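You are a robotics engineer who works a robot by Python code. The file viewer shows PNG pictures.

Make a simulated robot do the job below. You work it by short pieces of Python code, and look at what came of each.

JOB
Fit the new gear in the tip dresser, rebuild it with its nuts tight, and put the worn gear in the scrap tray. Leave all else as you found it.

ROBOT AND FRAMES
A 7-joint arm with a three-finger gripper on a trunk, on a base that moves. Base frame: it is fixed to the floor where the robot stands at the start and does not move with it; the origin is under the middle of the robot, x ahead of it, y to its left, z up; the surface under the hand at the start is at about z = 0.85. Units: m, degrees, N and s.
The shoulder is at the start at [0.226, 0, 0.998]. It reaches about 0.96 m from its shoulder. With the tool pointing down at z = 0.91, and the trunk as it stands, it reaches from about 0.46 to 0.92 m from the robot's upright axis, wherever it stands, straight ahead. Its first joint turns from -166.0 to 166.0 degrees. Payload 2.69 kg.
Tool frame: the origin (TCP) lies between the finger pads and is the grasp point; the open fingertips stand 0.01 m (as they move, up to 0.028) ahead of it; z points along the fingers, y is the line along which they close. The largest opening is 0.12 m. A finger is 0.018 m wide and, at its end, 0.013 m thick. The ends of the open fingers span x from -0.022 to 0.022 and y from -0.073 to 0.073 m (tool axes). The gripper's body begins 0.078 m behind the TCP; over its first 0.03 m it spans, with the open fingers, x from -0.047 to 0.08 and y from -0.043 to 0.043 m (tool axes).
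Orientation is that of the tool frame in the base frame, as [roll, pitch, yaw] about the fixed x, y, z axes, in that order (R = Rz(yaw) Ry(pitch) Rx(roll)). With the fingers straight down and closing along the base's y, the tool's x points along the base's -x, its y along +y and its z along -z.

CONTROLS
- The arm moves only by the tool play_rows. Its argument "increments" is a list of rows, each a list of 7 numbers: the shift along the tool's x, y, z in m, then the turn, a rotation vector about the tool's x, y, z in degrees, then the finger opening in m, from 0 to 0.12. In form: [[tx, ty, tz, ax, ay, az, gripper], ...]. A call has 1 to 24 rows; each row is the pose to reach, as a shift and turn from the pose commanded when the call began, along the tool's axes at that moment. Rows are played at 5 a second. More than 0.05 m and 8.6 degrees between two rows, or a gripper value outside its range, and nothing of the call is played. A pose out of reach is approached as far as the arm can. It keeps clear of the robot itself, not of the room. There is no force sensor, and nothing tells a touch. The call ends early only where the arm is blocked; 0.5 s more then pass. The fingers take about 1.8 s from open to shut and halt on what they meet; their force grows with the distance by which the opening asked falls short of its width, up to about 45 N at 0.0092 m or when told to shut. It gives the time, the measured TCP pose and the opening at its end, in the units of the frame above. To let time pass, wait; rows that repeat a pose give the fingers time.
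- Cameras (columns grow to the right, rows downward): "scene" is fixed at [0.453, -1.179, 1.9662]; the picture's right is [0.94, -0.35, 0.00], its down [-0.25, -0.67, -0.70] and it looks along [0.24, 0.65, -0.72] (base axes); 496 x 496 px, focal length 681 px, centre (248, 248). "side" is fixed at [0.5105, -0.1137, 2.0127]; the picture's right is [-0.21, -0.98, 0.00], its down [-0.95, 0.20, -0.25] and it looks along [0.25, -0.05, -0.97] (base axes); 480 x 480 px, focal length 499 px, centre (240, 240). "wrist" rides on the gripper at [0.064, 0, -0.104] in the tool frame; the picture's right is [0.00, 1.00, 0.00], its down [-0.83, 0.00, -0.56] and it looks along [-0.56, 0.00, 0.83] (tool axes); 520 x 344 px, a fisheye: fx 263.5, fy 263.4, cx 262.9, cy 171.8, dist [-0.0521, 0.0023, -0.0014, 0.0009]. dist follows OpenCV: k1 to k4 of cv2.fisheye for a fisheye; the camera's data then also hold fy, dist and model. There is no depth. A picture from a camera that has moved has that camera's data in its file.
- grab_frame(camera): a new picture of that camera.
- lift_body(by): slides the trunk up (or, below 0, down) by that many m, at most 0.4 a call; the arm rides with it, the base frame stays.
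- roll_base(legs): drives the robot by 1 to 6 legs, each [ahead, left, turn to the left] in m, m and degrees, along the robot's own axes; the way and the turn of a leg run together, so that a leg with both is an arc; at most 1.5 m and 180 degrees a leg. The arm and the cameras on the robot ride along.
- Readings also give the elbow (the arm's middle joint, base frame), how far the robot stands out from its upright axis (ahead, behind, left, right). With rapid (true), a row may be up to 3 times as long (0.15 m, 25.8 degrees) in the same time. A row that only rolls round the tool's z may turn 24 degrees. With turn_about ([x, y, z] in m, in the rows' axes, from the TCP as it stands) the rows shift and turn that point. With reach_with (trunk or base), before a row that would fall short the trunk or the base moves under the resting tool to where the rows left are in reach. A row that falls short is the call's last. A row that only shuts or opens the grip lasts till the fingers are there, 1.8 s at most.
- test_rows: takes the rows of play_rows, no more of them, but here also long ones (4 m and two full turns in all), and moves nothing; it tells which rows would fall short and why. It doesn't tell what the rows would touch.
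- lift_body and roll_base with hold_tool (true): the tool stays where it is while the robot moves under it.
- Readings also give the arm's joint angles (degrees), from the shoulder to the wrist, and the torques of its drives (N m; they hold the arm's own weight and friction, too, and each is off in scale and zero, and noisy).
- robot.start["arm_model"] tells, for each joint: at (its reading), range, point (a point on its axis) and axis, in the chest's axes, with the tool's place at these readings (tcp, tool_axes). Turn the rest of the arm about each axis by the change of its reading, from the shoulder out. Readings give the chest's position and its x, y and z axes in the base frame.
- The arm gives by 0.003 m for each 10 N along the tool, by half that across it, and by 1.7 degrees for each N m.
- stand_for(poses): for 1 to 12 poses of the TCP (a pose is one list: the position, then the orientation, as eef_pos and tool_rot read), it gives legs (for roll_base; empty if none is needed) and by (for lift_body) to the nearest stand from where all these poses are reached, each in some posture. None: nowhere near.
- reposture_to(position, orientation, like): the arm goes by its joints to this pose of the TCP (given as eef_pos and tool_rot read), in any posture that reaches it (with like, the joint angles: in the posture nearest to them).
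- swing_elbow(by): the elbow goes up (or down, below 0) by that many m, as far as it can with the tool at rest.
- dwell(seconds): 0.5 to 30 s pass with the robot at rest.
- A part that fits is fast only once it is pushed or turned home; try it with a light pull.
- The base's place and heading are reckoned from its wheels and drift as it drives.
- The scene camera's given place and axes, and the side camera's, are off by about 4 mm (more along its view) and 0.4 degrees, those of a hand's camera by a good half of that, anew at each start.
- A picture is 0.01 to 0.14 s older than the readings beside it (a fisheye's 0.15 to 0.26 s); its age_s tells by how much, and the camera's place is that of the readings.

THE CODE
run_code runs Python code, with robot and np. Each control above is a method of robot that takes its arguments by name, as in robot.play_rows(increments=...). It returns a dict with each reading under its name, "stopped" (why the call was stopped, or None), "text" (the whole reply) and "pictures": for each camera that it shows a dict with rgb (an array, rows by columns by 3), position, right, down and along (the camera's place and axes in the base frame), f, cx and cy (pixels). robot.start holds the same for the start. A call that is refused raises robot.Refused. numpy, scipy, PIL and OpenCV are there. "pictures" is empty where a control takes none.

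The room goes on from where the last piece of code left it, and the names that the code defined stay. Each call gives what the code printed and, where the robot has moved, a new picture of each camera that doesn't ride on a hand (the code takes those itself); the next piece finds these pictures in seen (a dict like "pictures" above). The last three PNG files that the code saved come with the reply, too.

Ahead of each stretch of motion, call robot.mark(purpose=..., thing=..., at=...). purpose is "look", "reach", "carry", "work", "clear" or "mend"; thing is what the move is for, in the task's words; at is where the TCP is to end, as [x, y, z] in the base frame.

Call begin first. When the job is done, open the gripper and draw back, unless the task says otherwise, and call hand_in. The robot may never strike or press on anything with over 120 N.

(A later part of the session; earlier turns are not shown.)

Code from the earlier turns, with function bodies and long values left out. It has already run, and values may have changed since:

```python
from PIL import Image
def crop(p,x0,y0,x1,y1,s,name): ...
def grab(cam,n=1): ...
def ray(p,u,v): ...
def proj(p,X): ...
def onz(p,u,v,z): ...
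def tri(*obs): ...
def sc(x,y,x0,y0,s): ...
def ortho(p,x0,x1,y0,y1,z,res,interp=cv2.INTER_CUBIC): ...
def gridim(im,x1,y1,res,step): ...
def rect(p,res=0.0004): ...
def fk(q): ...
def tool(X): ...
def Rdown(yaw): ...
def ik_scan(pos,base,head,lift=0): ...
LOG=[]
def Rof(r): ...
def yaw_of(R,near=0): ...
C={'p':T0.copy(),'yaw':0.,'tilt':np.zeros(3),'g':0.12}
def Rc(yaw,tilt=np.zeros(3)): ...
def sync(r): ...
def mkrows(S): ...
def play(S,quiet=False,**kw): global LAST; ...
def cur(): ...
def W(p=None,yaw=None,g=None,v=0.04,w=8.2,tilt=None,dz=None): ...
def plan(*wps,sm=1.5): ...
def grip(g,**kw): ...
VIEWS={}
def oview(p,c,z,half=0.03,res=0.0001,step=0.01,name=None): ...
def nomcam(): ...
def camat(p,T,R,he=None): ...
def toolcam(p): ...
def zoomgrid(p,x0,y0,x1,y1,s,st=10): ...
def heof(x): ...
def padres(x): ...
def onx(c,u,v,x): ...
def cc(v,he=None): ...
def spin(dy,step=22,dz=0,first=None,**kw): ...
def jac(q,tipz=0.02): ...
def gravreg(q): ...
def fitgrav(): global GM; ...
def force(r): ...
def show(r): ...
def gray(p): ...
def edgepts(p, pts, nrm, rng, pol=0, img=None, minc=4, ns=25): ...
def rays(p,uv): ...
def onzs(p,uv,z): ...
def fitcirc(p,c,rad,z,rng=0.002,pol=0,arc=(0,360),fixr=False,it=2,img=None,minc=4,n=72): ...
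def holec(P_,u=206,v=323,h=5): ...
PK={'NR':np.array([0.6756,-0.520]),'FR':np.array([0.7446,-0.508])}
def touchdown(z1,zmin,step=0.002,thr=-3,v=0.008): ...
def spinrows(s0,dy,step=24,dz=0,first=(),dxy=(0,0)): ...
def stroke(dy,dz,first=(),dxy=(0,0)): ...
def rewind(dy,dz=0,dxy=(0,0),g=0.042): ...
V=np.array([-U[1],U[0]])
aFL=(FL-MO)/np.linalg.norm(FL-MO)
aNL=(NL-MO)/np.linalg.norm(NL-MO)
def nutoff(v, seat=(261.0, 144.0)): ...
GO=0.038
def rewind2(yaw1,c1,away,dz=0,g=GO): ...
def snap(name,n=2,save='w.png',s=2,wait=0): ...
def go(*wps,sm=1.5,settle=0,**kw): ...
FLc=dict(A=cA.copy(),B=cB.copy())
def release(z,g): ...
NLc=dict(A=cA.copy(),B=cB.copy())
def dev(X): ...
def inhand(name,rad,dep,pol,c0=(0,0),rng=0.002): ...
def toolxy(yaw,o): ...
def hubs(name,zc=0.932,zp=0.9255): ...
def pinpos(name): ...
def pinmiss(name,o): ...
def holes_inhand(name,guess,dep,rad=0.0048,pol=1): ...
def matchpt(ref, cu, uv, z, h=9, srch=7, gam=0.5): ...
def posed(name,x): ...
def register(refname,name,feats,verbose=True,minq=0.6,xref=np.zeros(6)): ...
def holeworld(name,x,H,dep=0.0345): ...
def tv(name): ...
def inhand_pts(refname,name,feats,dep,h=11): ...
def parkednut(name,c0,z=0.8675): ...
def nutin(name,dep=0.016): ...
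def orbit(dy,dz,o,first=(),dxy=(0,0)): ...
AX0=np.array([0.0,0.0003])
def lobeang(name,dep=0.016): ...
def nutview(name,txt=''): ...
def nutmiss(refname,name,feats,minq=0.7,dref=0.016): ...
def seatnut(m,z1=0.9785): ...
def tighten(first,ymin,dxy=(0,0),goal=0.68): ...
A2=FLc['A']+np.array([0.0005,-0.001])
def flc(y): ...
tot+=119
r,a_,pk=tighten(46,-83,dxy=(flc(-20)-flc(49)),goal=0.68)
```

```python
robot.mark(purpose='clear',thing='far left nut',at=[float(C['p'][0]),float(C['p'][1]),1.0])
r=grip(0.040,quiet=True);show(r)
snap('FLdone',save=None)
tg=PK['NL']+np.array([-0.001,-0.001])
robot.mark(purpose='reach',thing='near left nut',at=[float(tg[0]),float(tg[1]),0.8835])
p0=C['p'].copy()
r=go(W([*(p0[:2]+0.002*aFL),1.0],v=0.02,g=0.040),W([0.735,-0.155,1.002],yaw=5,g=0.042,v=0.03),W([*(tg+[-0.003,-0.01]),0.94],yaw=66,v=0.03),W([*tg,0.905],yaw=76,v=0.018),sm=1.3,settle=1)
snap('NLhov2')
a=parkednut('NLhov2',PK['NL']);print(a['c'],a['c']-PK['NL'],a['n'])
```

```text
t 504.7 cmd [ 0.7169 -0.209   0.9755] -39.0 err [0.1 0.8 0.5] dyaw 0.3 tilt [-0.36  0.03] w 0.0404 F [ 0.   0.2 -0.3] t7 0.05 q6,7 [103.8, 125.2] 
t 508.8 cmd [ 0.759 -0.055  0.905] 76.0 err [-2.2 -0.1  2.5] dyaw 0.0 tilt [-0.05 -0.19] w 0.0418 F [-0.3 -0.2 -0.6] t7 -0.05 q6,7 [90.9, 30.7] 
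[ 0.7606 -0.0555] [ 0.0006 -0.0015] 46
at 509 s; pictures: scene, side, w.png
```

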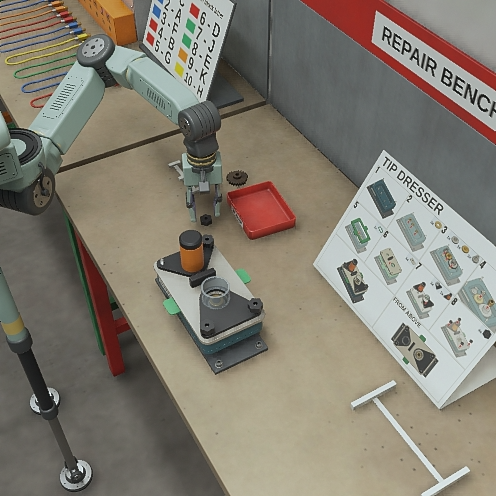

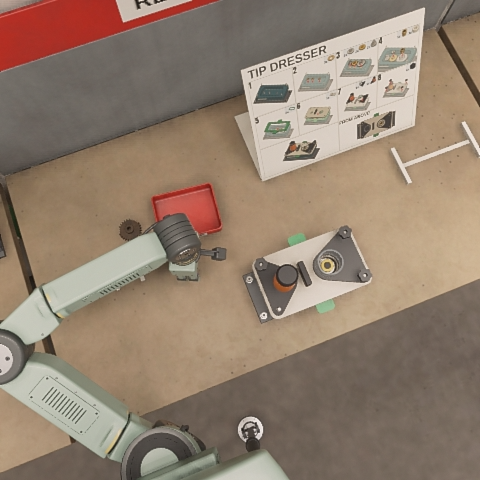

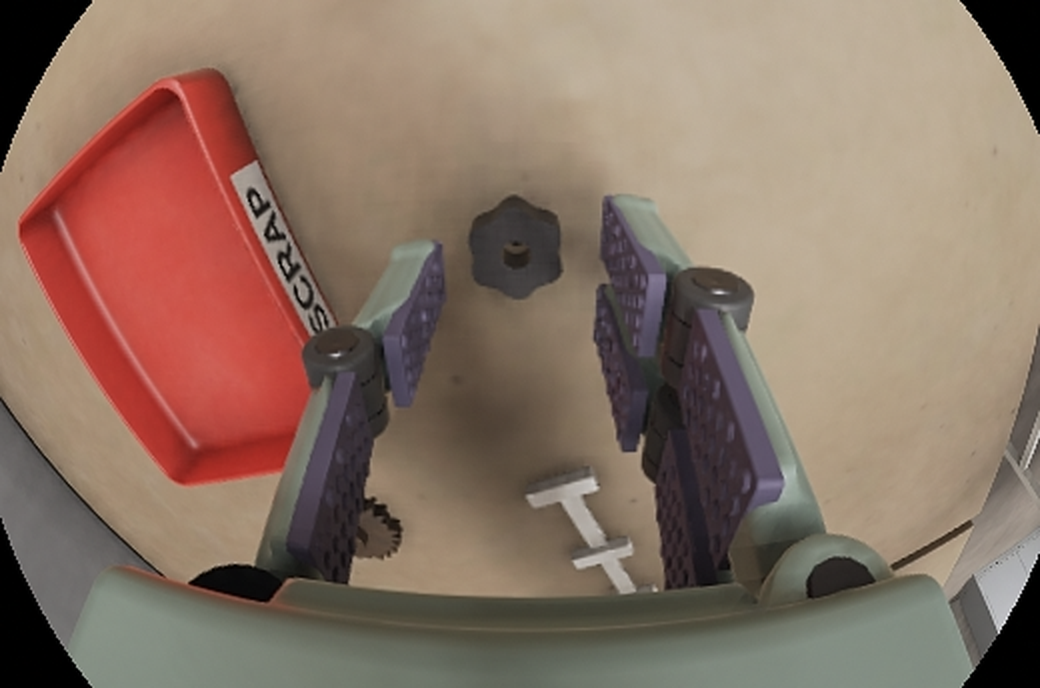

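```python
print([nutin(n)[0] for n in ['FRgrip2','NRgrip2','FLgrip2']])
c=a['c']+toolxy(C['yaw'],[-0.0011,0])
r=go(W([*c,0.8830],v=0.012),sm=1.0)
r=grip(0)
snap('NLgrip2');print(nutin('NLgrip2'),lobeang('NLgrip2'))
```

```text
[array([-0.0012,  0.0005]), array([-0.0004,  0.0006]), array([-0.0012,  0.0001])]
t 509.8 cmd [ 0.7608 -0.0544  0.883 ] 76.0 err [-0.3 -0.4  0.9] dyaw -0.1 tilt [-0.05 -0.19] w 0.0418 F [-0.  -0.2 -0.3] t7 -0.05 q6,7 [89.1, 30.4] 
t 510.8 cmd [ 0.7608 -0.0544  0.883 ] 76.0 err [-0.3 -0.4  0.9] dyaw -0.1 tilt [-0.05 -0.19] w 0.0281 F [-0.6 -0.1  0. ] t7 -0.01 q6,7 [89.1, 30.4] 
(array([-0.   ,  0.001]), array([262.2363, 143.9572]), 35) 4.5
at 511 s; pictures: scene, side, w.png
```

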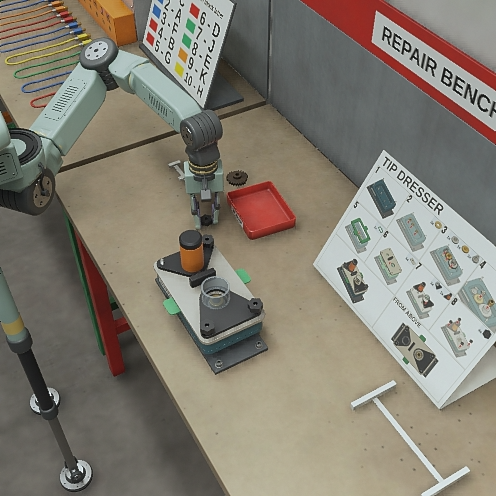

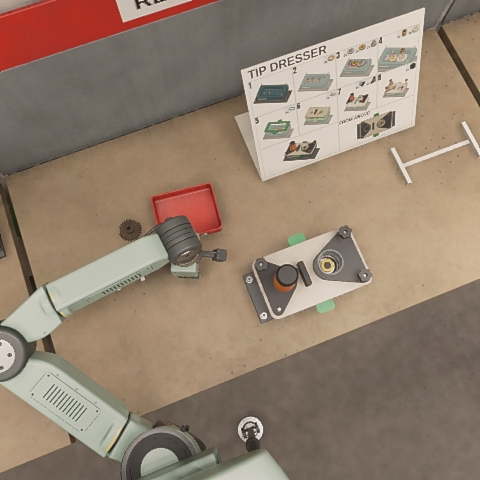

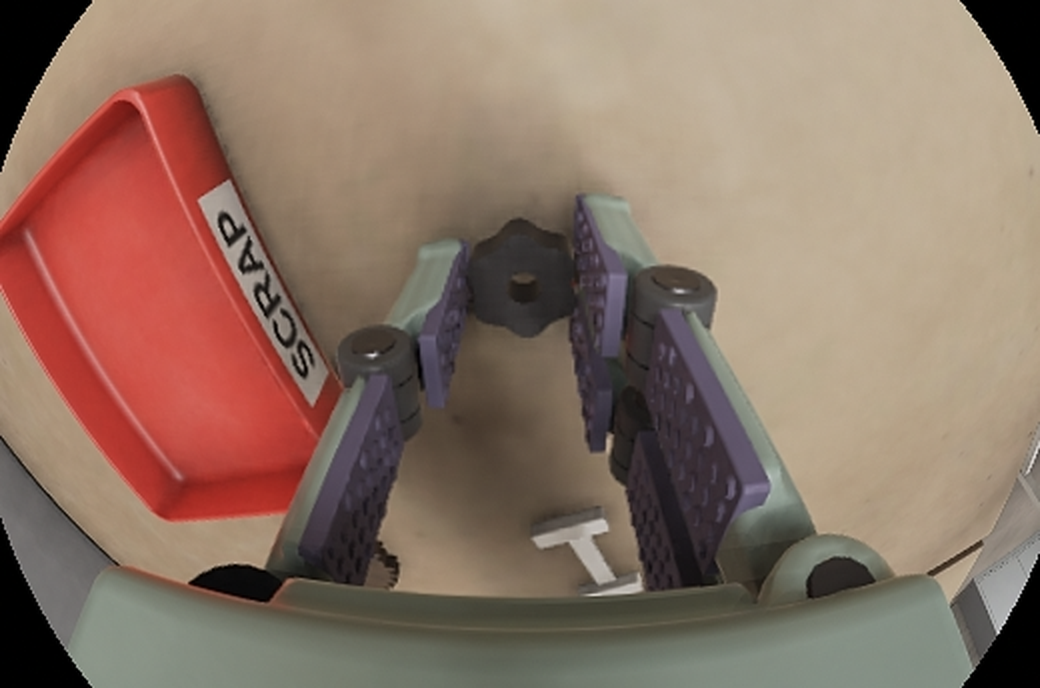

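```python
o=nutin('NLgrip2')[0]
tg=NLc['B']+np.array([0.0003,-0.0002])-toolxy(192,o-AX0)
print(tg)
robot.mark(purpose='carry',thing='near left nut',at=[float(tg[0]),float(tg[1]),0.9785])
p0=C['p'].copy()
r=go(W(dz=0.02,v=0.02),W([0.70,-0.095,0.975],yaw=125,v=0.04),W([*(tg+0.05*np.array(V[:2])),1.003],yaw=180,v=0.035),W([*tg,1.0],yaw=192,v=0.02),W([*tg,0.989],v=0.006),sm=1.3,settle=1)
snap('NLover')
feats=[(227,80,0.862),(370,172,0.9265),(408,172,0.9265),(131,158,0.849),(155,157,0.849),(134,137,0.849),(100,120,0.849),(219,92,0.855),(245,172,0.849)]
m=nutmiss('NLoB','NLover',feats,dref=0.016)
```

```text
[ 0.6148 -0.2252]
t 515.1 cmd [ 0.6148 -0.2252  0.989 ] 192.0 err [-1.7  1.9  0.5] dyaw -0.2 tilt [-0.12  0.08] w 0.0281 F [-0.  -0.3 -0.8] t7 0.04 q6,7 [98.9, -119.8] 
[(np.float64(0.93), [0.9, 0.1]), (np.float64(0.39), [-7.9, -5.5]), (np.float64(0.97), [-0.1, -1.2]), (np.float64(0.98), [1.3, -0.1]), (np.float64(0.67), [1.2, -0.1]), (np.float64(0.96), [1.3, 0.1]), (np.float64(0.96), [1.3, 0.3]), (np.float64(0.97), [0.7, -0.1]), (np.float64(0.58), [2.7, 6.3])]
pose [ 0.1779  0.6714  1.6196 -0.0247  0.013  -0.2423] +- [0.5976 0.6251 0.3953 0.218  0.2986 0.1095] res [-0.1 -0.1  0.   0.   0.   0.1 -0.  -0.1 -0.  -0.1  0.1  0.1]
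in hand (array([0.001 , 0.0007]), array([261.6943, 142.2501]), 72) (array([0.0001, 0.0006]), array([261.4389, 143.7159]), 72) miss mm [ -0.1769  -1.0709 -14.4198]
at 515 s; pictures: scene, side, w.png
```

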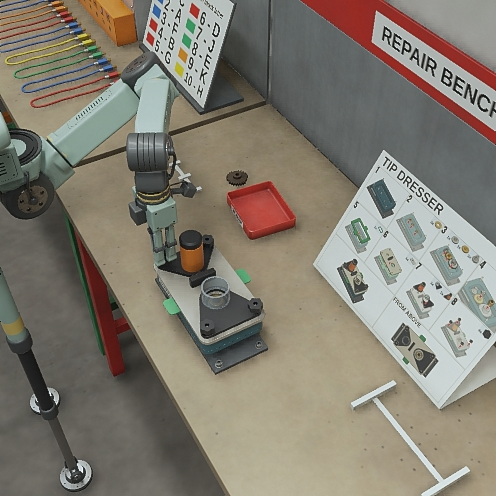

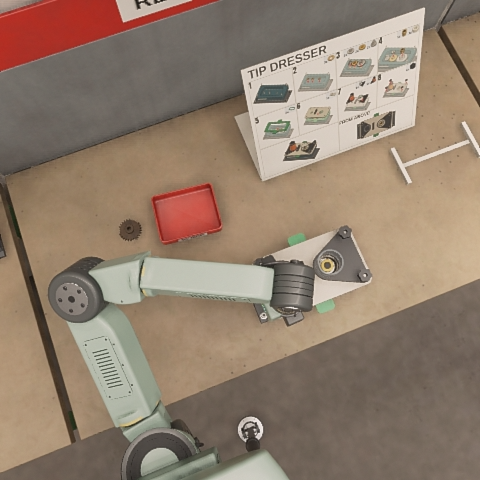

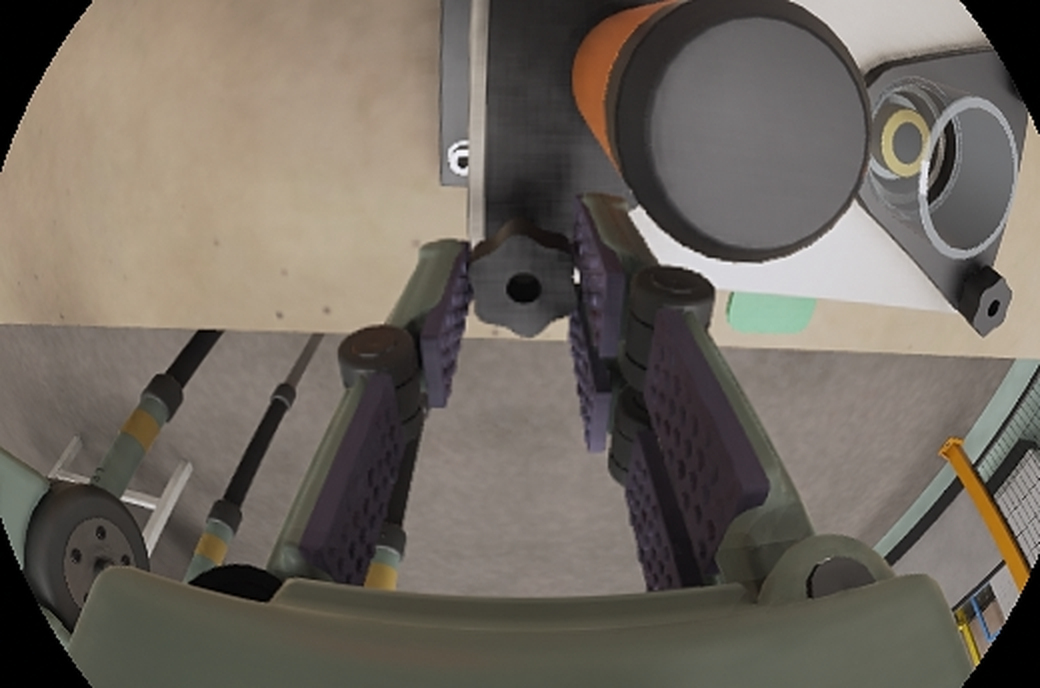

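```python
r,ok=seatnut(m);print(ok)
snap('NLon');print(nutin('NLon'),lobeang('NLon'))
Image.fromarray(np.hstack([nutview(n) for n in ['NLover','NLon','FLon','NRon']])).save('n.png')
```

```text
t 516.3 cmd [ 0.6146 -0.2263  0.982 ] 192.0 err [0.8 0.8 0.6] dyaw 0.1 tilt [-0.12  0.08] w 0.0281 F [-0.6 -0.1 -0.9] t7 0.01 q6,7 [98.2, -120.4] 
t 516.7 cmd [ 0.6146 -0.2263  0.9785] 192.0 err [-1.   0.5  2.5] dyaw 0.2 tilt [-0.02  0.1 ] w 0.0281 F [ 0.4  0.4 -4.8] t7 0.02 q6,7 [97.9, -120.5] 
True
(array([0.0002, 0.0006]), array([261.4071, 143.6824]), 72) 7.3
at 517 s; pictures: scene, side, w.png, n.png
```

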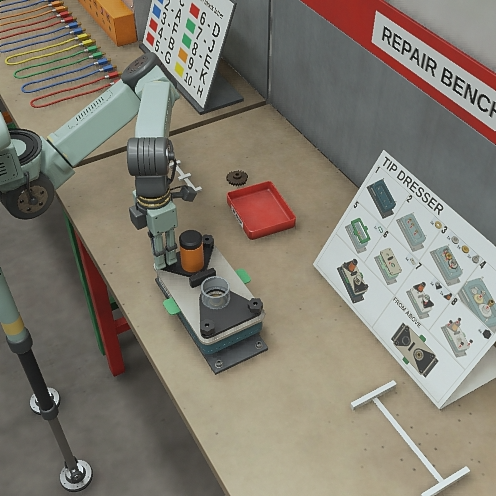

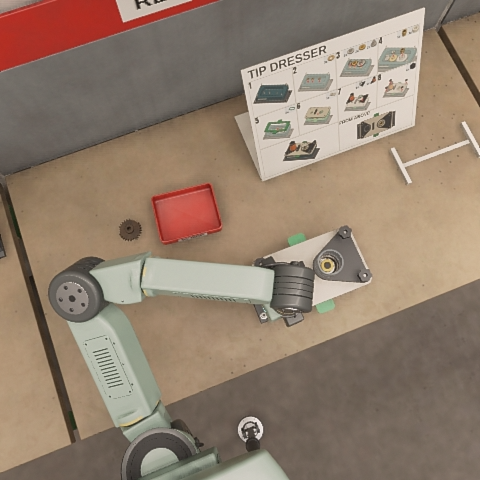

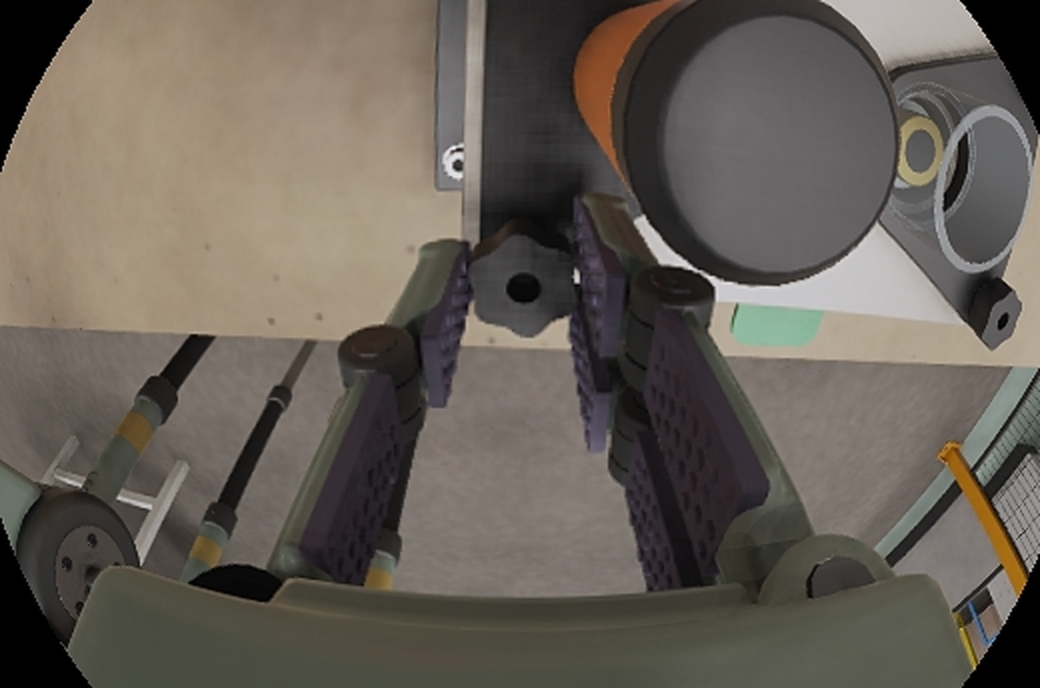

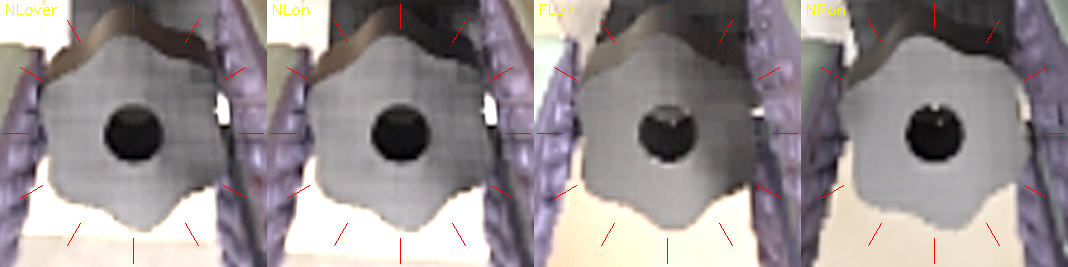

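```python
robot.mark(purpose='work',thing='near left nut',at=[float(NLc['A'][0]),float(NLc['A'][1]),0.978])
o=nutin('NLon')[0]-AX0
S=orbit(-249,-0.0007,o,first=(10,28),dxy=NLc['A']-NLc['B']+np.array([0,0.0004]))
print(np.round(np.array(S)[[0,-1],:4],4))
r=play(S)
r=go(W(dz=0.005,v=0.005),sm=0.001)
snap('NLs1');print(nutin('NLs1'),lobeang('NLs1'));tot=249
```

```text
[[  0.6146  -0.2262   0.9785 182.    ]
 [  0.614   -0.2258   0.9778 -57.    ]]
t 519.5 cmd [ 0.614  -0.2258  0.9778] -57.0 err [0.1 0.2 1.5] dyaw 0.1 tilt [-0.14 -0.33] w 0.0281 F [-0.9  3.9 -3.2] t7 0.06 q6,7 [103.7, 124.9] 
t 520.1 cmd [ 0.614  -0.2258  0.9828] -57.0 err [ 0.1  0.2 -3.5] dyaw -0.0 tilt [-0.25 -0.16] w 0.0281 F [-0.9  4.1  6.6] t7 -0.01 q6,7 [103.8, 124.9] 
(array([0.0003, 0.0005]), array([261.2247, 143.4337]), 72) 5.2
at 520 s; pictures: scene, side, w.png
```

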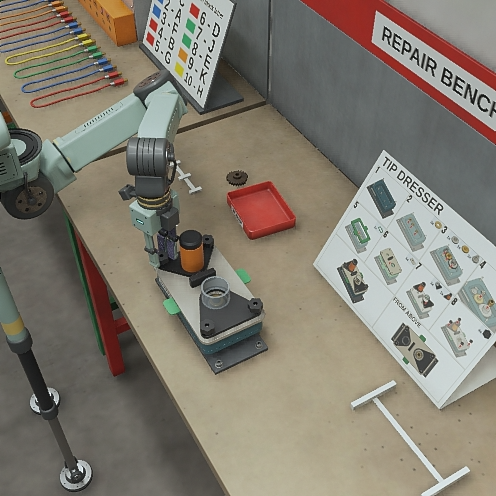

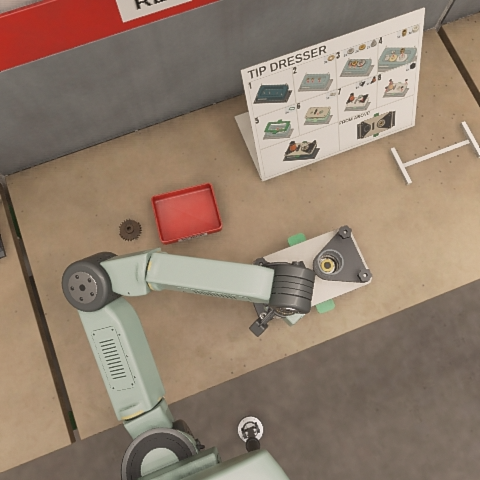

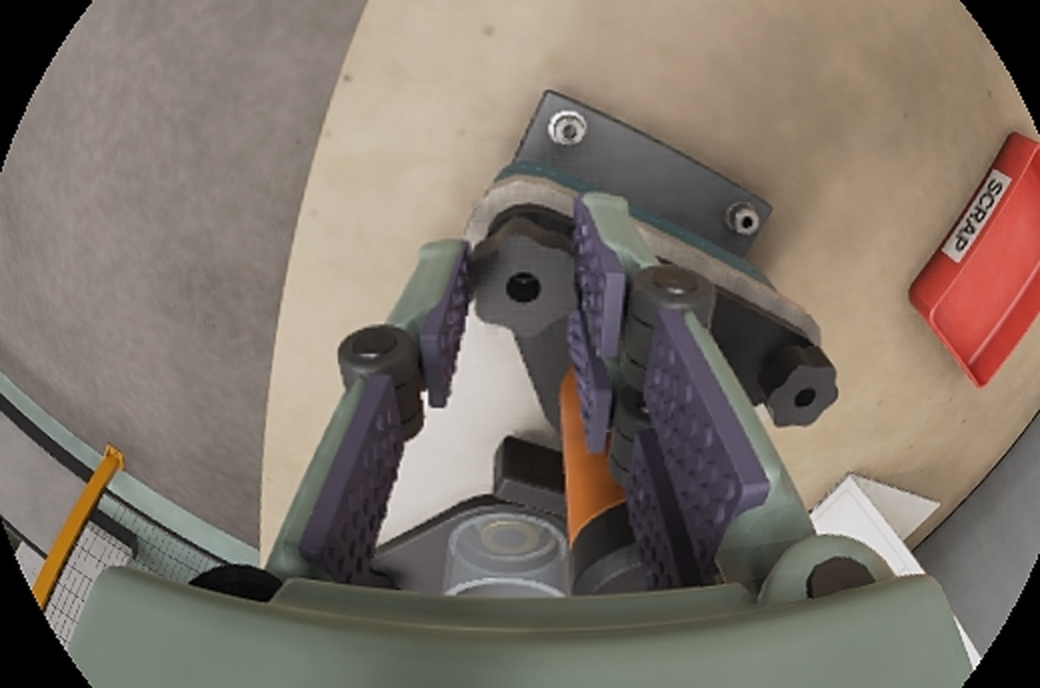

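```python
NA=NLc['A']+np.array([0,-0.0009]);NB=NLc['B']+np.array([0,-0.0002])
def nlc(y): return NA+(NB-NA)*(y+57)/245
r=go(W([*C['p'][:2],0.9787],v=0.01),sm=0.001)
for k in range(4):
    grip(GO,quiet=True)
    r=rewind2(182,nlc(182),aNL);show(r)
    r=stroke(-239,-239/360e3,dxy=NA-nlc(182));tot+=239
    snap('NLs%d'%(k+2));print(tot,nutin('NLs%d'%(k+2)),lobeang('NLs%d'%(k+2)))
    if np.abs(force(r)).max()>10 or r['joint torques'][6]>0.2: break
```

```text
t 520.5 cmd [ 0.614  -0.2258  0.9787] -57.0 err [0.1 0.2 0.6] dyaw -0.0 tilt [-0.2  -0.25] w 0.0281 F [ 0.9  2.7 -3.2] t7 -0.03 q6,7 [103.7, 124.9] 
t 523.6 cmd [ 0.6146 -0.2259  0.9787] 182.0 err [-0.4  0.8  0.4] dyaw 0.2 tilt [ 0.  -0.1] w 0.0377 F [ 0.  -0.1 -0.1] t7 0.0 q6,7 [97.4, -110.4] 
t 527.0 cmd [ 0.614 -0.226  0.978] -57.0 err [-1.7  0.9  0.9] dyaw -0.0 tilt [0.   0.36] w 0.0277 F [ 1.5 -3.3  0.4] t7 0.0 q6,7 [103.2, 125.4] 
488 (array([-0.0016, -0.0002]), array([259.8401, 146.6758]), 72) 7.2
t 530.0 cmd [ 0.6146 -0.2259  0.978 ] 182.0 err [-1.6  1.1  0.2] dyaw 0.2 tilt [ 0.1 -0.1] w 0.0383 F [-0.6 -0.2 -1.2] t7 -0.03 q6,7 [96.3, -110.1] 
t 533.3 cmd [ 0.614  -0.226   0.9774] -57.0 err [-1.8  0.  -1.2] dyaw -0.3 tilt [-0.11 -0.19] w 0.028 F [-1.9  3.7 -0.2] t7 -0.05 q6,7 [103.7, 125.0] 
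727 (array([0.0001, 0.0006]), array([261.5232, 143.7542]), 72) 2.4
t 536.4 cmd [ 0.6146 -0.2259  0.9774] 182.0 err [-1.6  1.8  1.2] dyaw 0.2 tilt [-0.  0.] w 0.0376 F [-0.4 -0.  -0.8] t7 -0.03 q6,7 [97.7, -110.7] 
t 539.7 cmd [ 0.614  -0.226   0.9767] -57.0 err [-1.2 -1.7  2.1] dyaw -0.2 tilt [0.08 0.05] w 0.028 F [-1.   3.8 -0.3] t7 0.0 q6,7 [103.6, 125.2] 
966 (array([0.0012, 0.0005]), array([261.2289, 141.8651]), 72) 4.1
t 542.6 cmd [ 0.6146 -0.2259  0.9767] 182.0 err [ 0.4  0.5 -0.4] dyaw 0.1 tilt [-0.1 -0.1] w 0.0377 F [-0.4 -0.3 -0.3] t7 -0.03 q6,7 [96.3, -109.9] 
t 546.5 cmd [ 0.614 -0.226  0.976] -57.0 err [-0.4  0.4  0.6] dyaw -0.2 tilt [-0.02  0.22] w 0.0274 F [-2.6  1.3  5.8] t7 -0.1 q6,7 [104.1, 124.7] 
1205 (array([-0.0009, -0.0002]), array([259.8028, 145.4155]), 58) 5.2
at 547 s; pictures: scene, side, w.png
```

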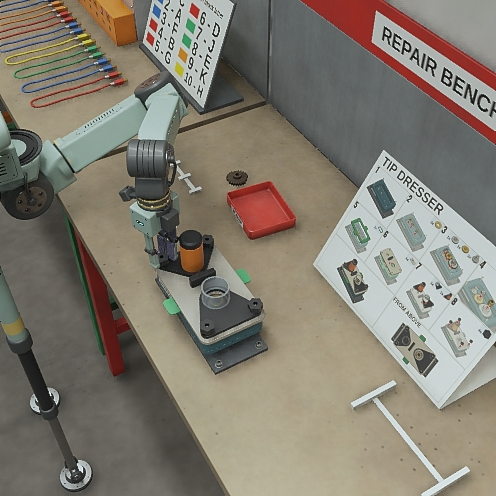

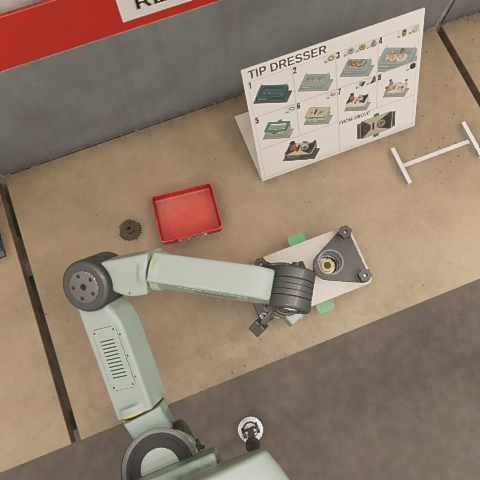

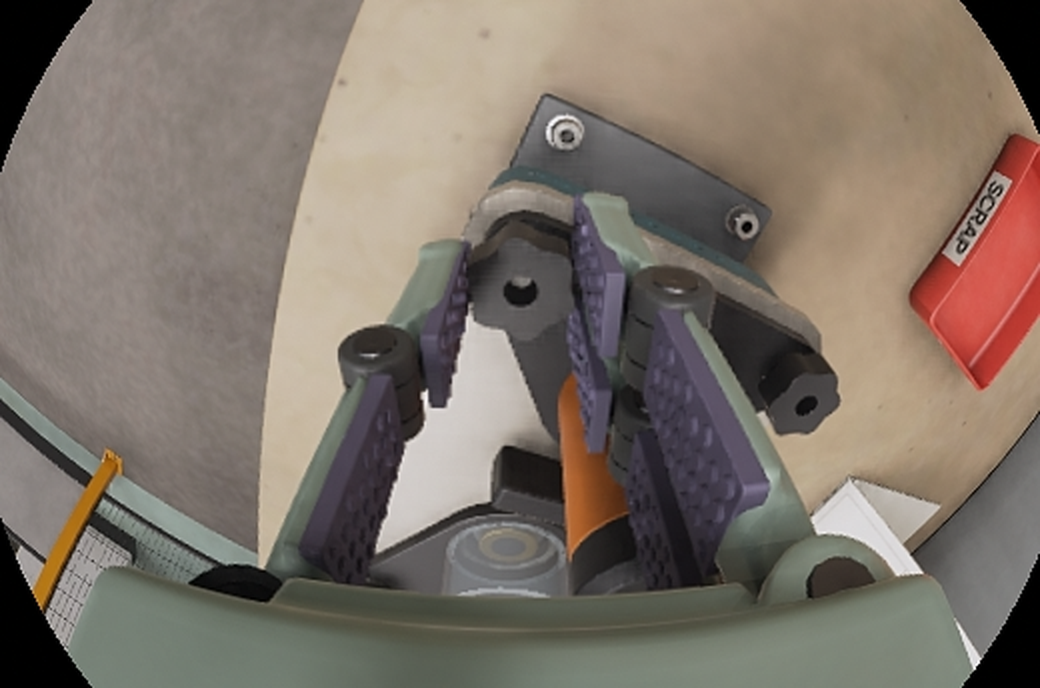

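```python
grip(GO,quiet=True)
r=rewind2(158,nlc(158),aNL);show(r)
r=stroke(-215,-215/360e3,dxy=NA-nlc(158));tot+=215
snap('NLs6');ph=lobeang('NLs6');print(tot,nutin('NLs6'),ph)
Image.fromarray(np.hstack([nutview(n) for n in ['NLs5','NLs6','FLs9','FLt']])).save('n.png')
```

```text
t 550.2 cmd [ 0.6145 -0.2259  0.976 ] 158.0 err [-0.5  1.5  1.6] dyaw -0.1 tilt [ 0.02 -0.22] w 0.0379 F [-0.3  0.4 -1. ] t7 -0.06 q6,7 [95.6, -85.6] 
t 553.3 cmd [ 0.614  -0.226   0.9754] -57.0 err [ 0.5 -0.3  0.9] dyaw 0.0 tilt [ 0.11 -0.17] w 0.0278 F [-0.2  7.   0.9] t7 0.02 q6,7 [101.7, 125.8] 
1420 (array([0.0012, 0.0004]), array([261.0306, 141.891 ]), 57) -29.4
at 553 s; pictures: scene, side, w.png, n.png
```

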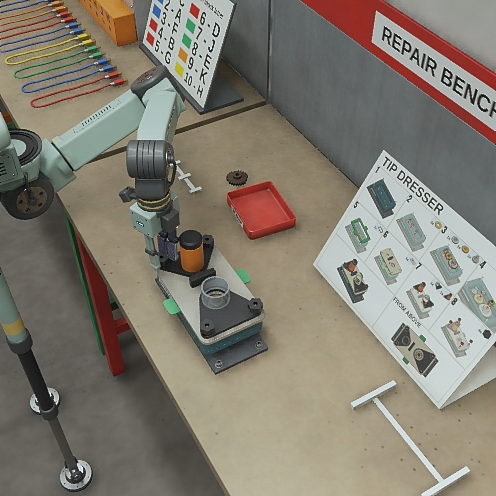

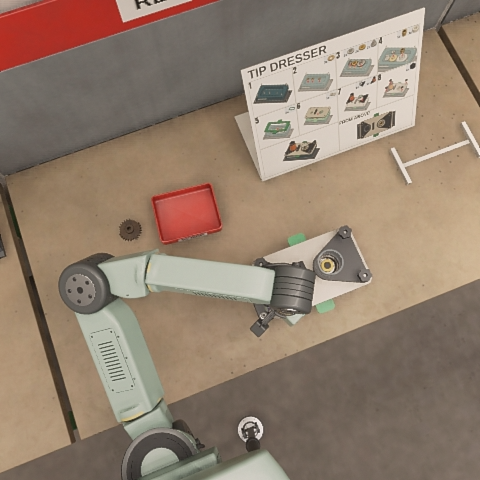

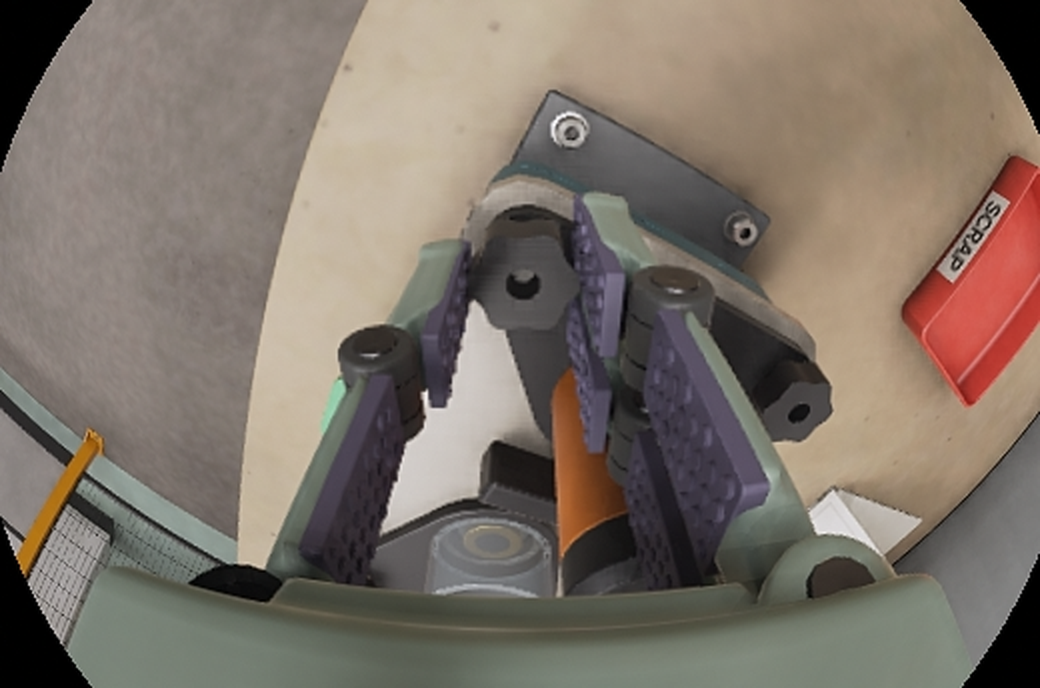

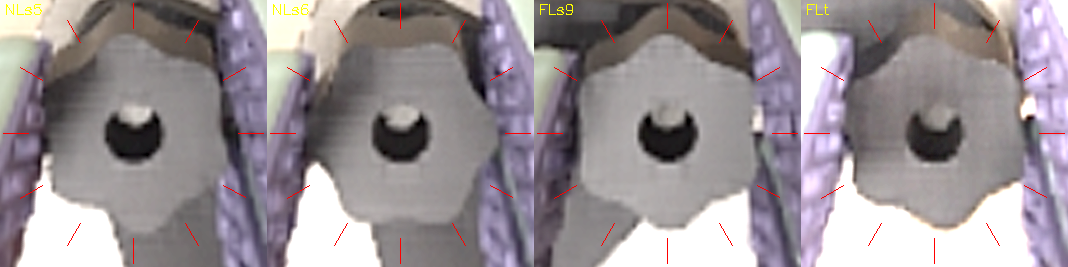

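```python
grip(GO,quiet=True)
r=rewind2(102.5,nlc(102.5),aNL);show(r)
r,a_,pk=tighten(47,-57,dxy=(nlc(30)-nlc(102.5)),goal=0.68);print(tot+a_,pk)
snap('NLt');print(nutin('NLt'),lobeang('NLt'))
Image.fromarray(np.hstack([nutview(n) for n in ['NLs6','NLt','FLt','NRt']])).save('n.png')
```

```text
t 555.7 cmd [ 0.6144 -0.2259  0.9754] 102.5 err [-1.1 -0.4  0.6] dyaw 0.3 tilt [0. 0.] w 0.0385 F [-0.2 -0.3  0.4] t7 -0.04 q6,7 [97.8, -31.4] 
t 557.4 cmd [ 0.6142 -0.226   0.9753] 55.5 err [-0.   1.   0.7] dyaw 0.4 tilt [ 0.11 -0.19] w 0.0281 F [-0.7  3.7  0.3] t7 0.23 q6,7 [103.0, 12.3] 
t 558.0 cmd [ 0.6142 -0.226   0.9753] 43.5 err [-1.  -1.4  0.5] dyaw 0.4 tilt [ 0.06 -0.5 ] w 0.0277 F [ 1.   6.2 -0.2] t7 0.38 q6,7 [101.9, 24.5] 
59 -3.0
t 558.5 cmd [ 0.6142 -0.226   0.9752] 31.5 err [-1.5 -1.2  0.6] dyaw 0.9 tilt [-0.09 -0.41] w 0.0277 F [ 2.8  4.6 -0.1] t7 0.54 q6,7 [102.3, 35.9] 
71 -2.2
t 559.1 cmd [ 0.6142 -0.226   0.9752] 22.5 err [-1.9 -1.5 -0.1] dyaw 0.9 tilt [ 0.03 -0.32] w 0.0273 F [2.7 4.6 0.5] t7 0.68 q6,7 [102.4, 44.8] 
80 -3.8
t 559.8 cmd [ 0.6142 -0.226   0.9752] 13.5 err [-2.1 -1.2 -0.1] dyaw 1.1 tilt [-0.24 -0.27] w 0.0278 F [3.3 4.9 0.8] t7 0.68 q6,7 [102.2, 53.6] 
89 14.0
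t 560.6 cmd [ 0.6142 -0.226   0.9752] 4.5 err [ 0.7 -0.1  0.5] dyaw 0.2 tilt [-0.27 -0.32] w 0.0278 F [-2.8  4.6 -0.1] t7 0.27 q6,7 [104.0, 63.0] 
98 21.2
1518 0.68
(array([0.0006, 0.0004]), array([260.9897, 142.8539]), 60) 21.7
at 561 s; pictures: scene, side, w.png, n.png
```

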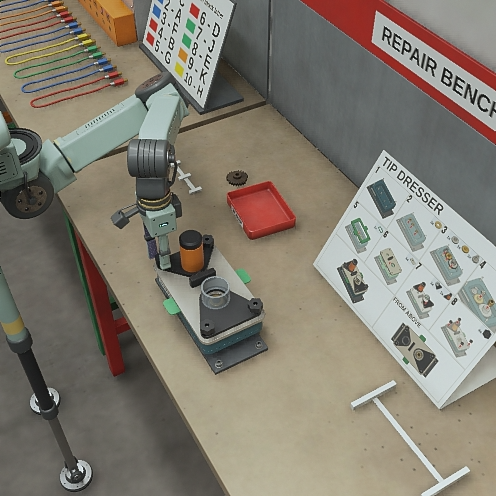

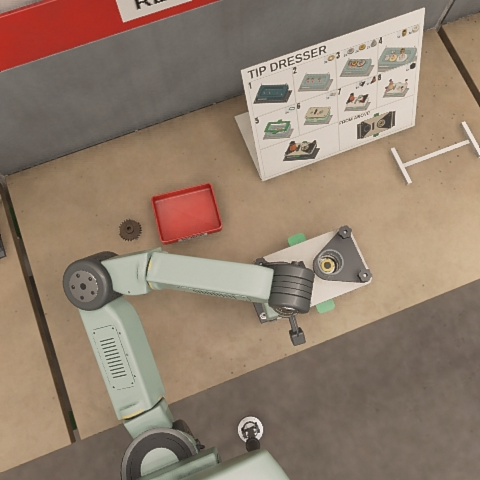

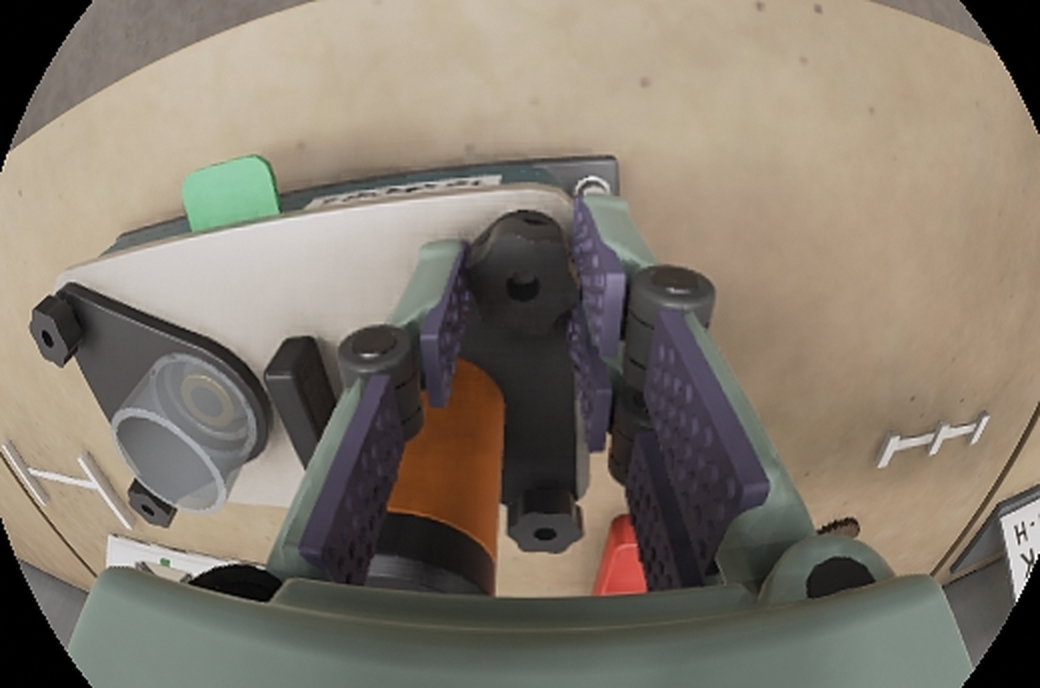

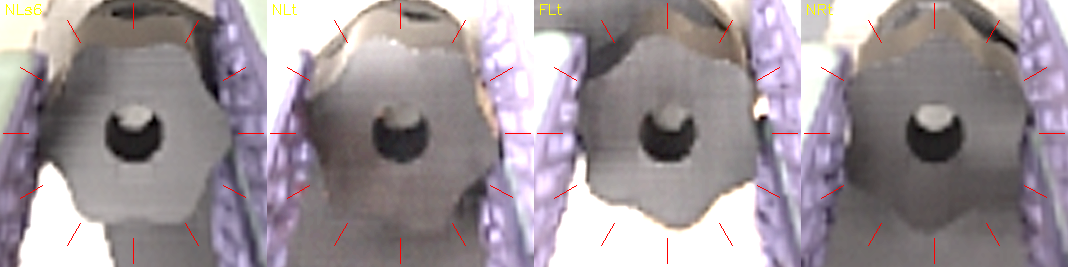

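```python
for n in ['WGhov','WGgrip','WGup','WGpk0','WGpk','WGparked']:
    print(n,{k:np.round(v,4).tolist() for k,v in VIEWS[n]['C'].items()},round(VIEWS[n]['w'],4),np.round(VIEWS[n]['T'],4))
crop(VIEWS['WGpk'],0,0,520,344,2,'w2.png')
crop(VIEWS['WGparked'],0,0,520,344,2,'w3.png')
for i,(c_,r_) in enumerate(LOG):
    if np.linalg.norm(c_['p'][:2]-PK['WG'])<0.01 : print(i,r_['clock'],np.round(c_['p'],4),'%.0f'%c_['yaw'],c_['g'],np.round((np.array(r_['eef_pos'])-c_['p'])*1000,1),r_['grip_width'],np.round(force(r_),1),r_['joint torques'][6],r_['joint angles'])
# tray corners from the wrist views
for n,pts in [('FLover',[(90,192),(164,164),(205,260)]),('NLhov2',[(10,113),(85,41),(92,243)]),('FLt',[(379,158),(411,229),(492,175),(487,101)])]:
    print(n,[np.round(onz(cc(VIEWS[n]),*p,0.88),3) for p in pts])
s=seen['side'];print([np.round(onz(s,*p,0.88),3) for p in [(152,196),(211,184),(221,229),(162,242)]],onz(s,130,229,0.86))
```

```text
WGhov {'p': [0.6789, -0.2932, 0.955], 'yaw': 99.6, 'tilt': [0.0, 0.0, 0.0], 'g': 0.034} 0.0338 [ 0.6794 -0.295   0.9571]
WGgrip {'p': [0.6769, -0.2918, 0.9345], 'yaw': 99.6, 'tilt': [0.0, 0.0, 0.0], 'g': 0.012} 0.021 [ 0.6779 -0.2915  0.9353]
WGup {'p': [0.6769, -0.2918, 0.9715], 'yaw': 99.6, 'tilt': [0.0, 0.0, 0.0], 'g': 0.012} 0.021 [ 0.677  -0.2917  0.972 ]
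WGpk0 {'p': [0.885, 0.075, 0.905], 'yaw': 99.6, 'tilt': [0.0, 0.0, 0.0], 'g': 0.012} 0.021 [0.8858 0.0752 0.9084]
WGpk {'p': [0.885, 0.075, 0.8825], 'yaw': 99.6, 'tilt': [0.0, 0.0, 0.0], 'g': 0.012} 0.021 [0.8838 0.0765 0.8877]
WGparked {'p': [0.885, 0.075, 0.885], 'yaw': 99.6, 'tilt': [0.0, 0.0, 0.0], 'g': 0.036} 0.0357 [0.8839 0.0755 0.8856]
159 270.8 [0.885 0.075 0.905] 100 0.012 [0.8 0.2 3.4] 0.021 [-0.3 -0.2  2. ] -0.1 [-43.4, 100.8, 78.4, 97.3, 77.7, 100.0, 33.9]
160 271.7 [0.885  0.075  0.8865] 100 0.012 [-1.6  0.7  1.7] 0.021 [ 0.1 -0.3  1.6] 0.04 [-43.8, 99.5, 79.9, 98.6, 79.1, 98.5, 33.5]
161 272.1 [0.885  0.075  0.8845] 100 0.012 [-1.2  1.5  3.2] 0.021 [-0.1 -0.3 -1.4] 0.05 [-43.8, 99.4, 80.0, 98.6, 79.2, 98.4, 33.5]
162 272.6 [0.885  0.075  0.8825] 100 0.012 [-1.2  1.5  5.2] 0.021 [ 0.2 -0.5 -6.7] -0.03 [-43.8, 99.3, 80.0, 98.6, 79.3, 98.4, 33.5]
163 273.4 [0.885 0.075 0.885] 100 0.036 [-1.1  0.5  0.6] 0.0357 [-0.5 -0.  -0.2] 0.0 [-43.9, 99.3, 80.0, 98.7, 79.3, 98.3, 33.4]
FLover [array([ 0.945, -0.14 ,  0.88 ]), array([ 0.824, -0.159,  0.88 ]), array([ 0.828, -0.008,  0.88 ])]
NLhov2 [array([ 0.948, -0.136,  0.88 ]), array([ 0.84 , -0.143,  0.88 ]), array([0.937, 0.007, 0.88 ])]
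FLt [array([ 0.828, -0.155,  0.88 ]), array([ 0.958, -0.157,  0.88 ]), array([ 0.97 , -0.011,  0.88 ]), array([ 0.852, -0.002,  0.88 ])]
[array([0.95 , 0.009, 0.88 ]), array([ 0.951, -0.135,  0.88 ]), array([ 0.835, -0.137,  0.88 ]), array([0.833, 0.005, 0.88 ])] [0.8862 0.0767 0.86  ]
at 561 s; pictures: w2.png, w3.png
```

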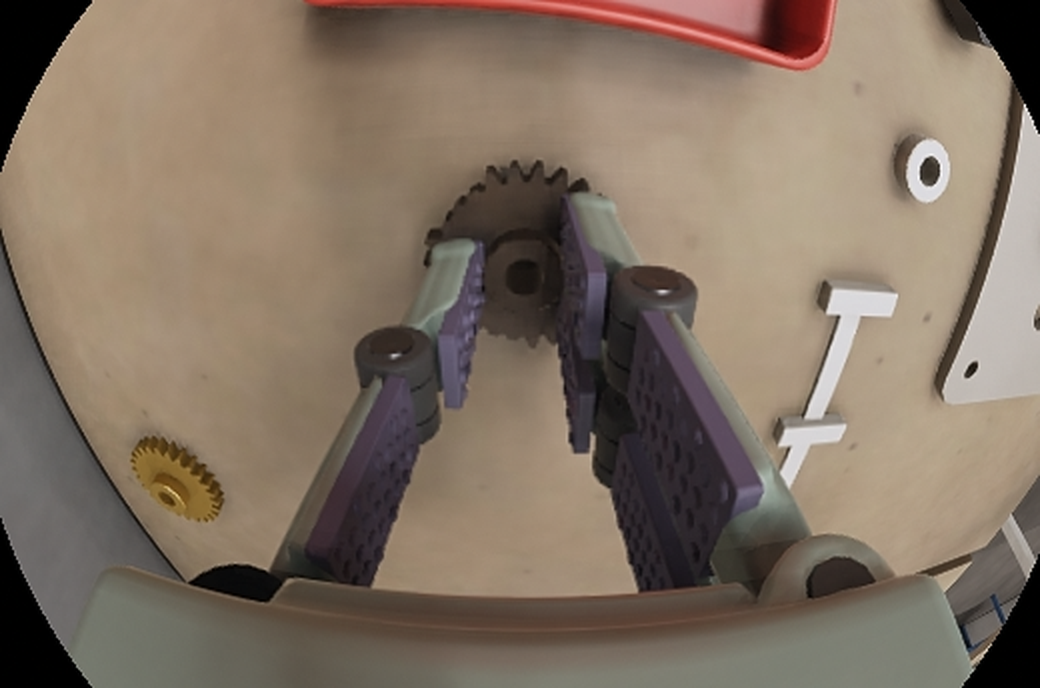

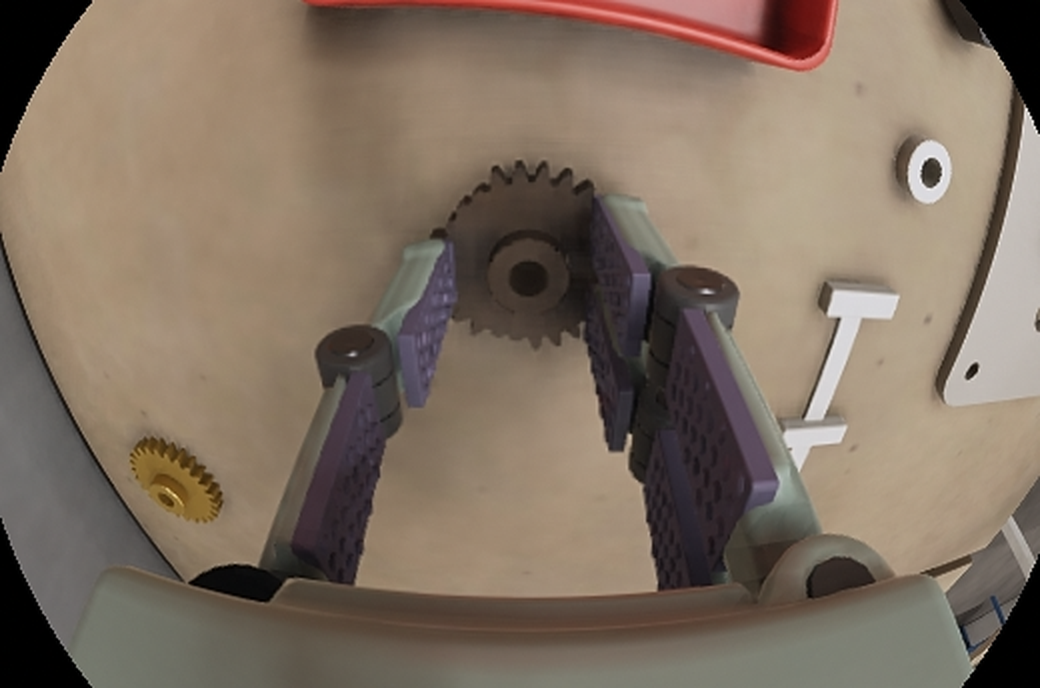

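```python
robot.mark(purpose='clear',thing='near left nut',at=[float(C['p'][0]),float(C['p'][1]),1.0])
r=grip(0.038,quiet=True);show(r)
snap('NLdone',save=None)
tg=PK['WG']+toolxy(99.6,[-0.0005,0.001])
robot.mark(purpose='reach',thing='worn gear',at=[float(tg[0]),float(tg[1]),0.885])
p0=C['p'].copy()
r=go(W([*(p0[:2]+0.002*aNL),1.0],v=0.02,g=0.038),W([0.635,-0.15,1.005],yaw=22,g=0.038,v=0.035),W([*(tg+[-0.02,-0.018]),0.95],yaw=92,v=0.042),W([*tg,0.908],yaw=99.6,v=0.018),sm=1.4,settle=1)
snap('WGhov2')
v0=cc(VIEWS['WGparked']);c0=onz(v0,264,139.3,0.8665);print(c0)
a0=fitcirc(v0,c0,0.0105,0.8665,rng=0.002);print(a0['c'],a0['r'],a0['n'],a0['px'])
a1=fitcirc(cc(VIEWS['WGhov2']),a0['c'],a0['r'],0.8665,rng=0.003,fixr=True);print(a1['c'],a1['n'],a1['px'])
print(parkednut('WGhov2',a0['c'],0.8665)['c'],parkednut('WGparked',a0['c'],0.8665)['c'],parkednut('WGpk',a0['c'],0.8665-0.002)['c'])
```

```text
t 561.3 cmd [ 0.6142 -0.226   0.9752] 4.5 err [-0.6  2.   0.7] dyaw 0.0 tilt [ 0.01 -0.1 ] w 0.0376 F [-0.5  0.2 -1.2] t7 -0.05 q6,7 [104.1, 62.9] 
t 565.1 cmd [0.8839 0.0753 0.908 ] 99.6 err [-0.4  1.4  0.5] dyaw 0.1 tilt [-0.2  -0.03] w 0.0376 F [ 0.1 -0.3  0.2] t7 -0.02 q6,7 [96.1, 35.1] 
[0.8833 0.0732 0.8665]
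[0.8835 0.0726] 0.010569111256936317 51 [263.8713 138.1583]
[0.8854 0.0721] 45 [258.91   119.5202]
[0.8854 0.0716] [0.8832 0.0724] [0.885 0.072]
at 565 s; pictures: scene, side, w.png
```

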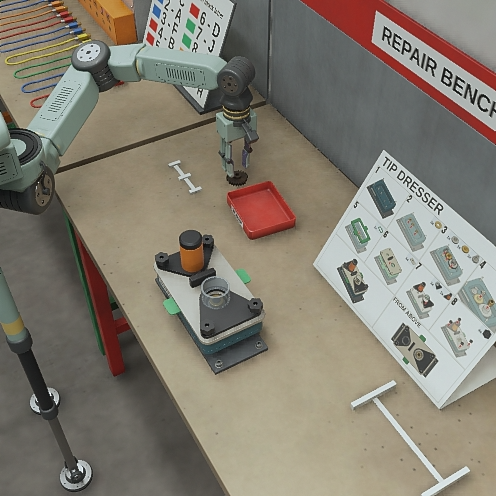

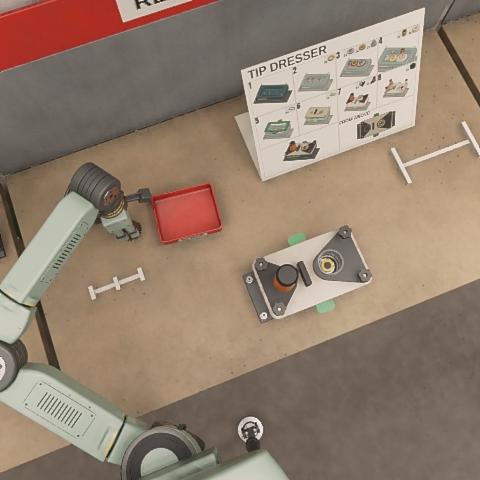

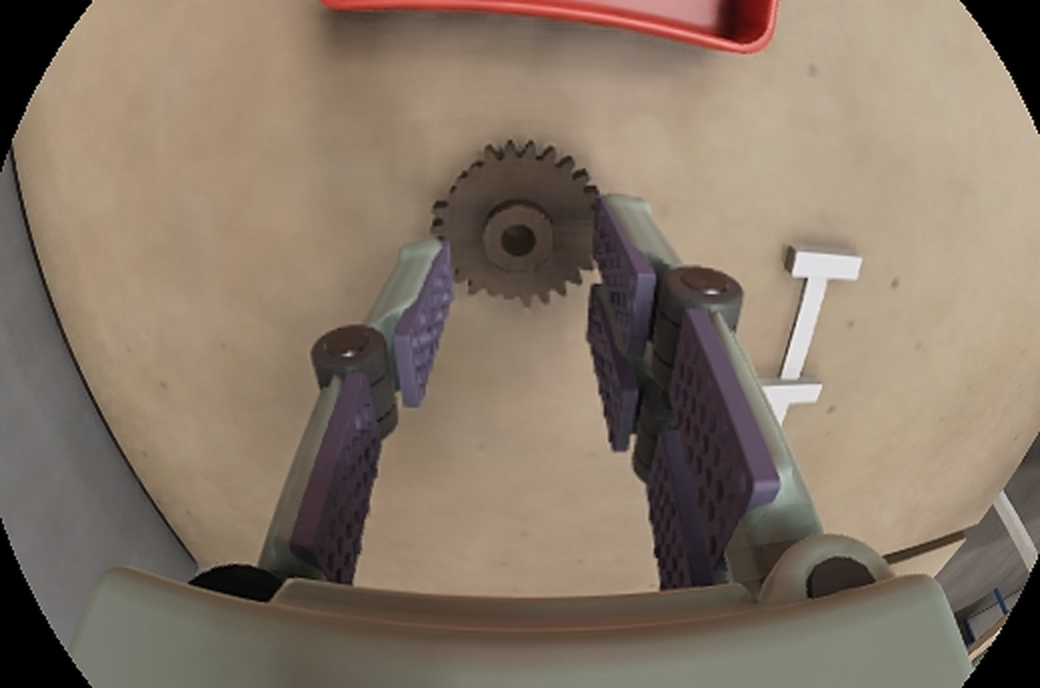

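```python
r=go(W([0.8852,0.0743,0.8865],v=0.012),sm=1.0)
r=grip(0.012)
snap('WGgrip2')
print(robot.test_rows(increments=mkrows(np.array([[0.89,-0.065,0.94,99.6,0,0,0,0.012],[0.89,-0.065,0.886,99.6,0,0,0,0.012]])))['text'][:600])
```

```text
t 566.1 cmd [0.8852 0.0743 0.8865] 99.6 err [-0.3  1.2 -0.4] dyaw -0.0 tilt [-0.28 -0.15] w 0.0376 F [-0.2 -0.5  1.1] t7 -0.06 q6,7 [94.4, 34.6] 
t 567.0 cmd [0.8852 0.0743 0.8865] 99.6 err [-0.4  1.2 -0.3] dyaw -0.0 tilt [-0.18 -0.13] w 0.0202 F [-0.4 -0.2  0.7] t7 -0.01 q6,7 [94.4, 34.6] 
every row is in reach
at 567 s; pictures: scene, side, w.png
```

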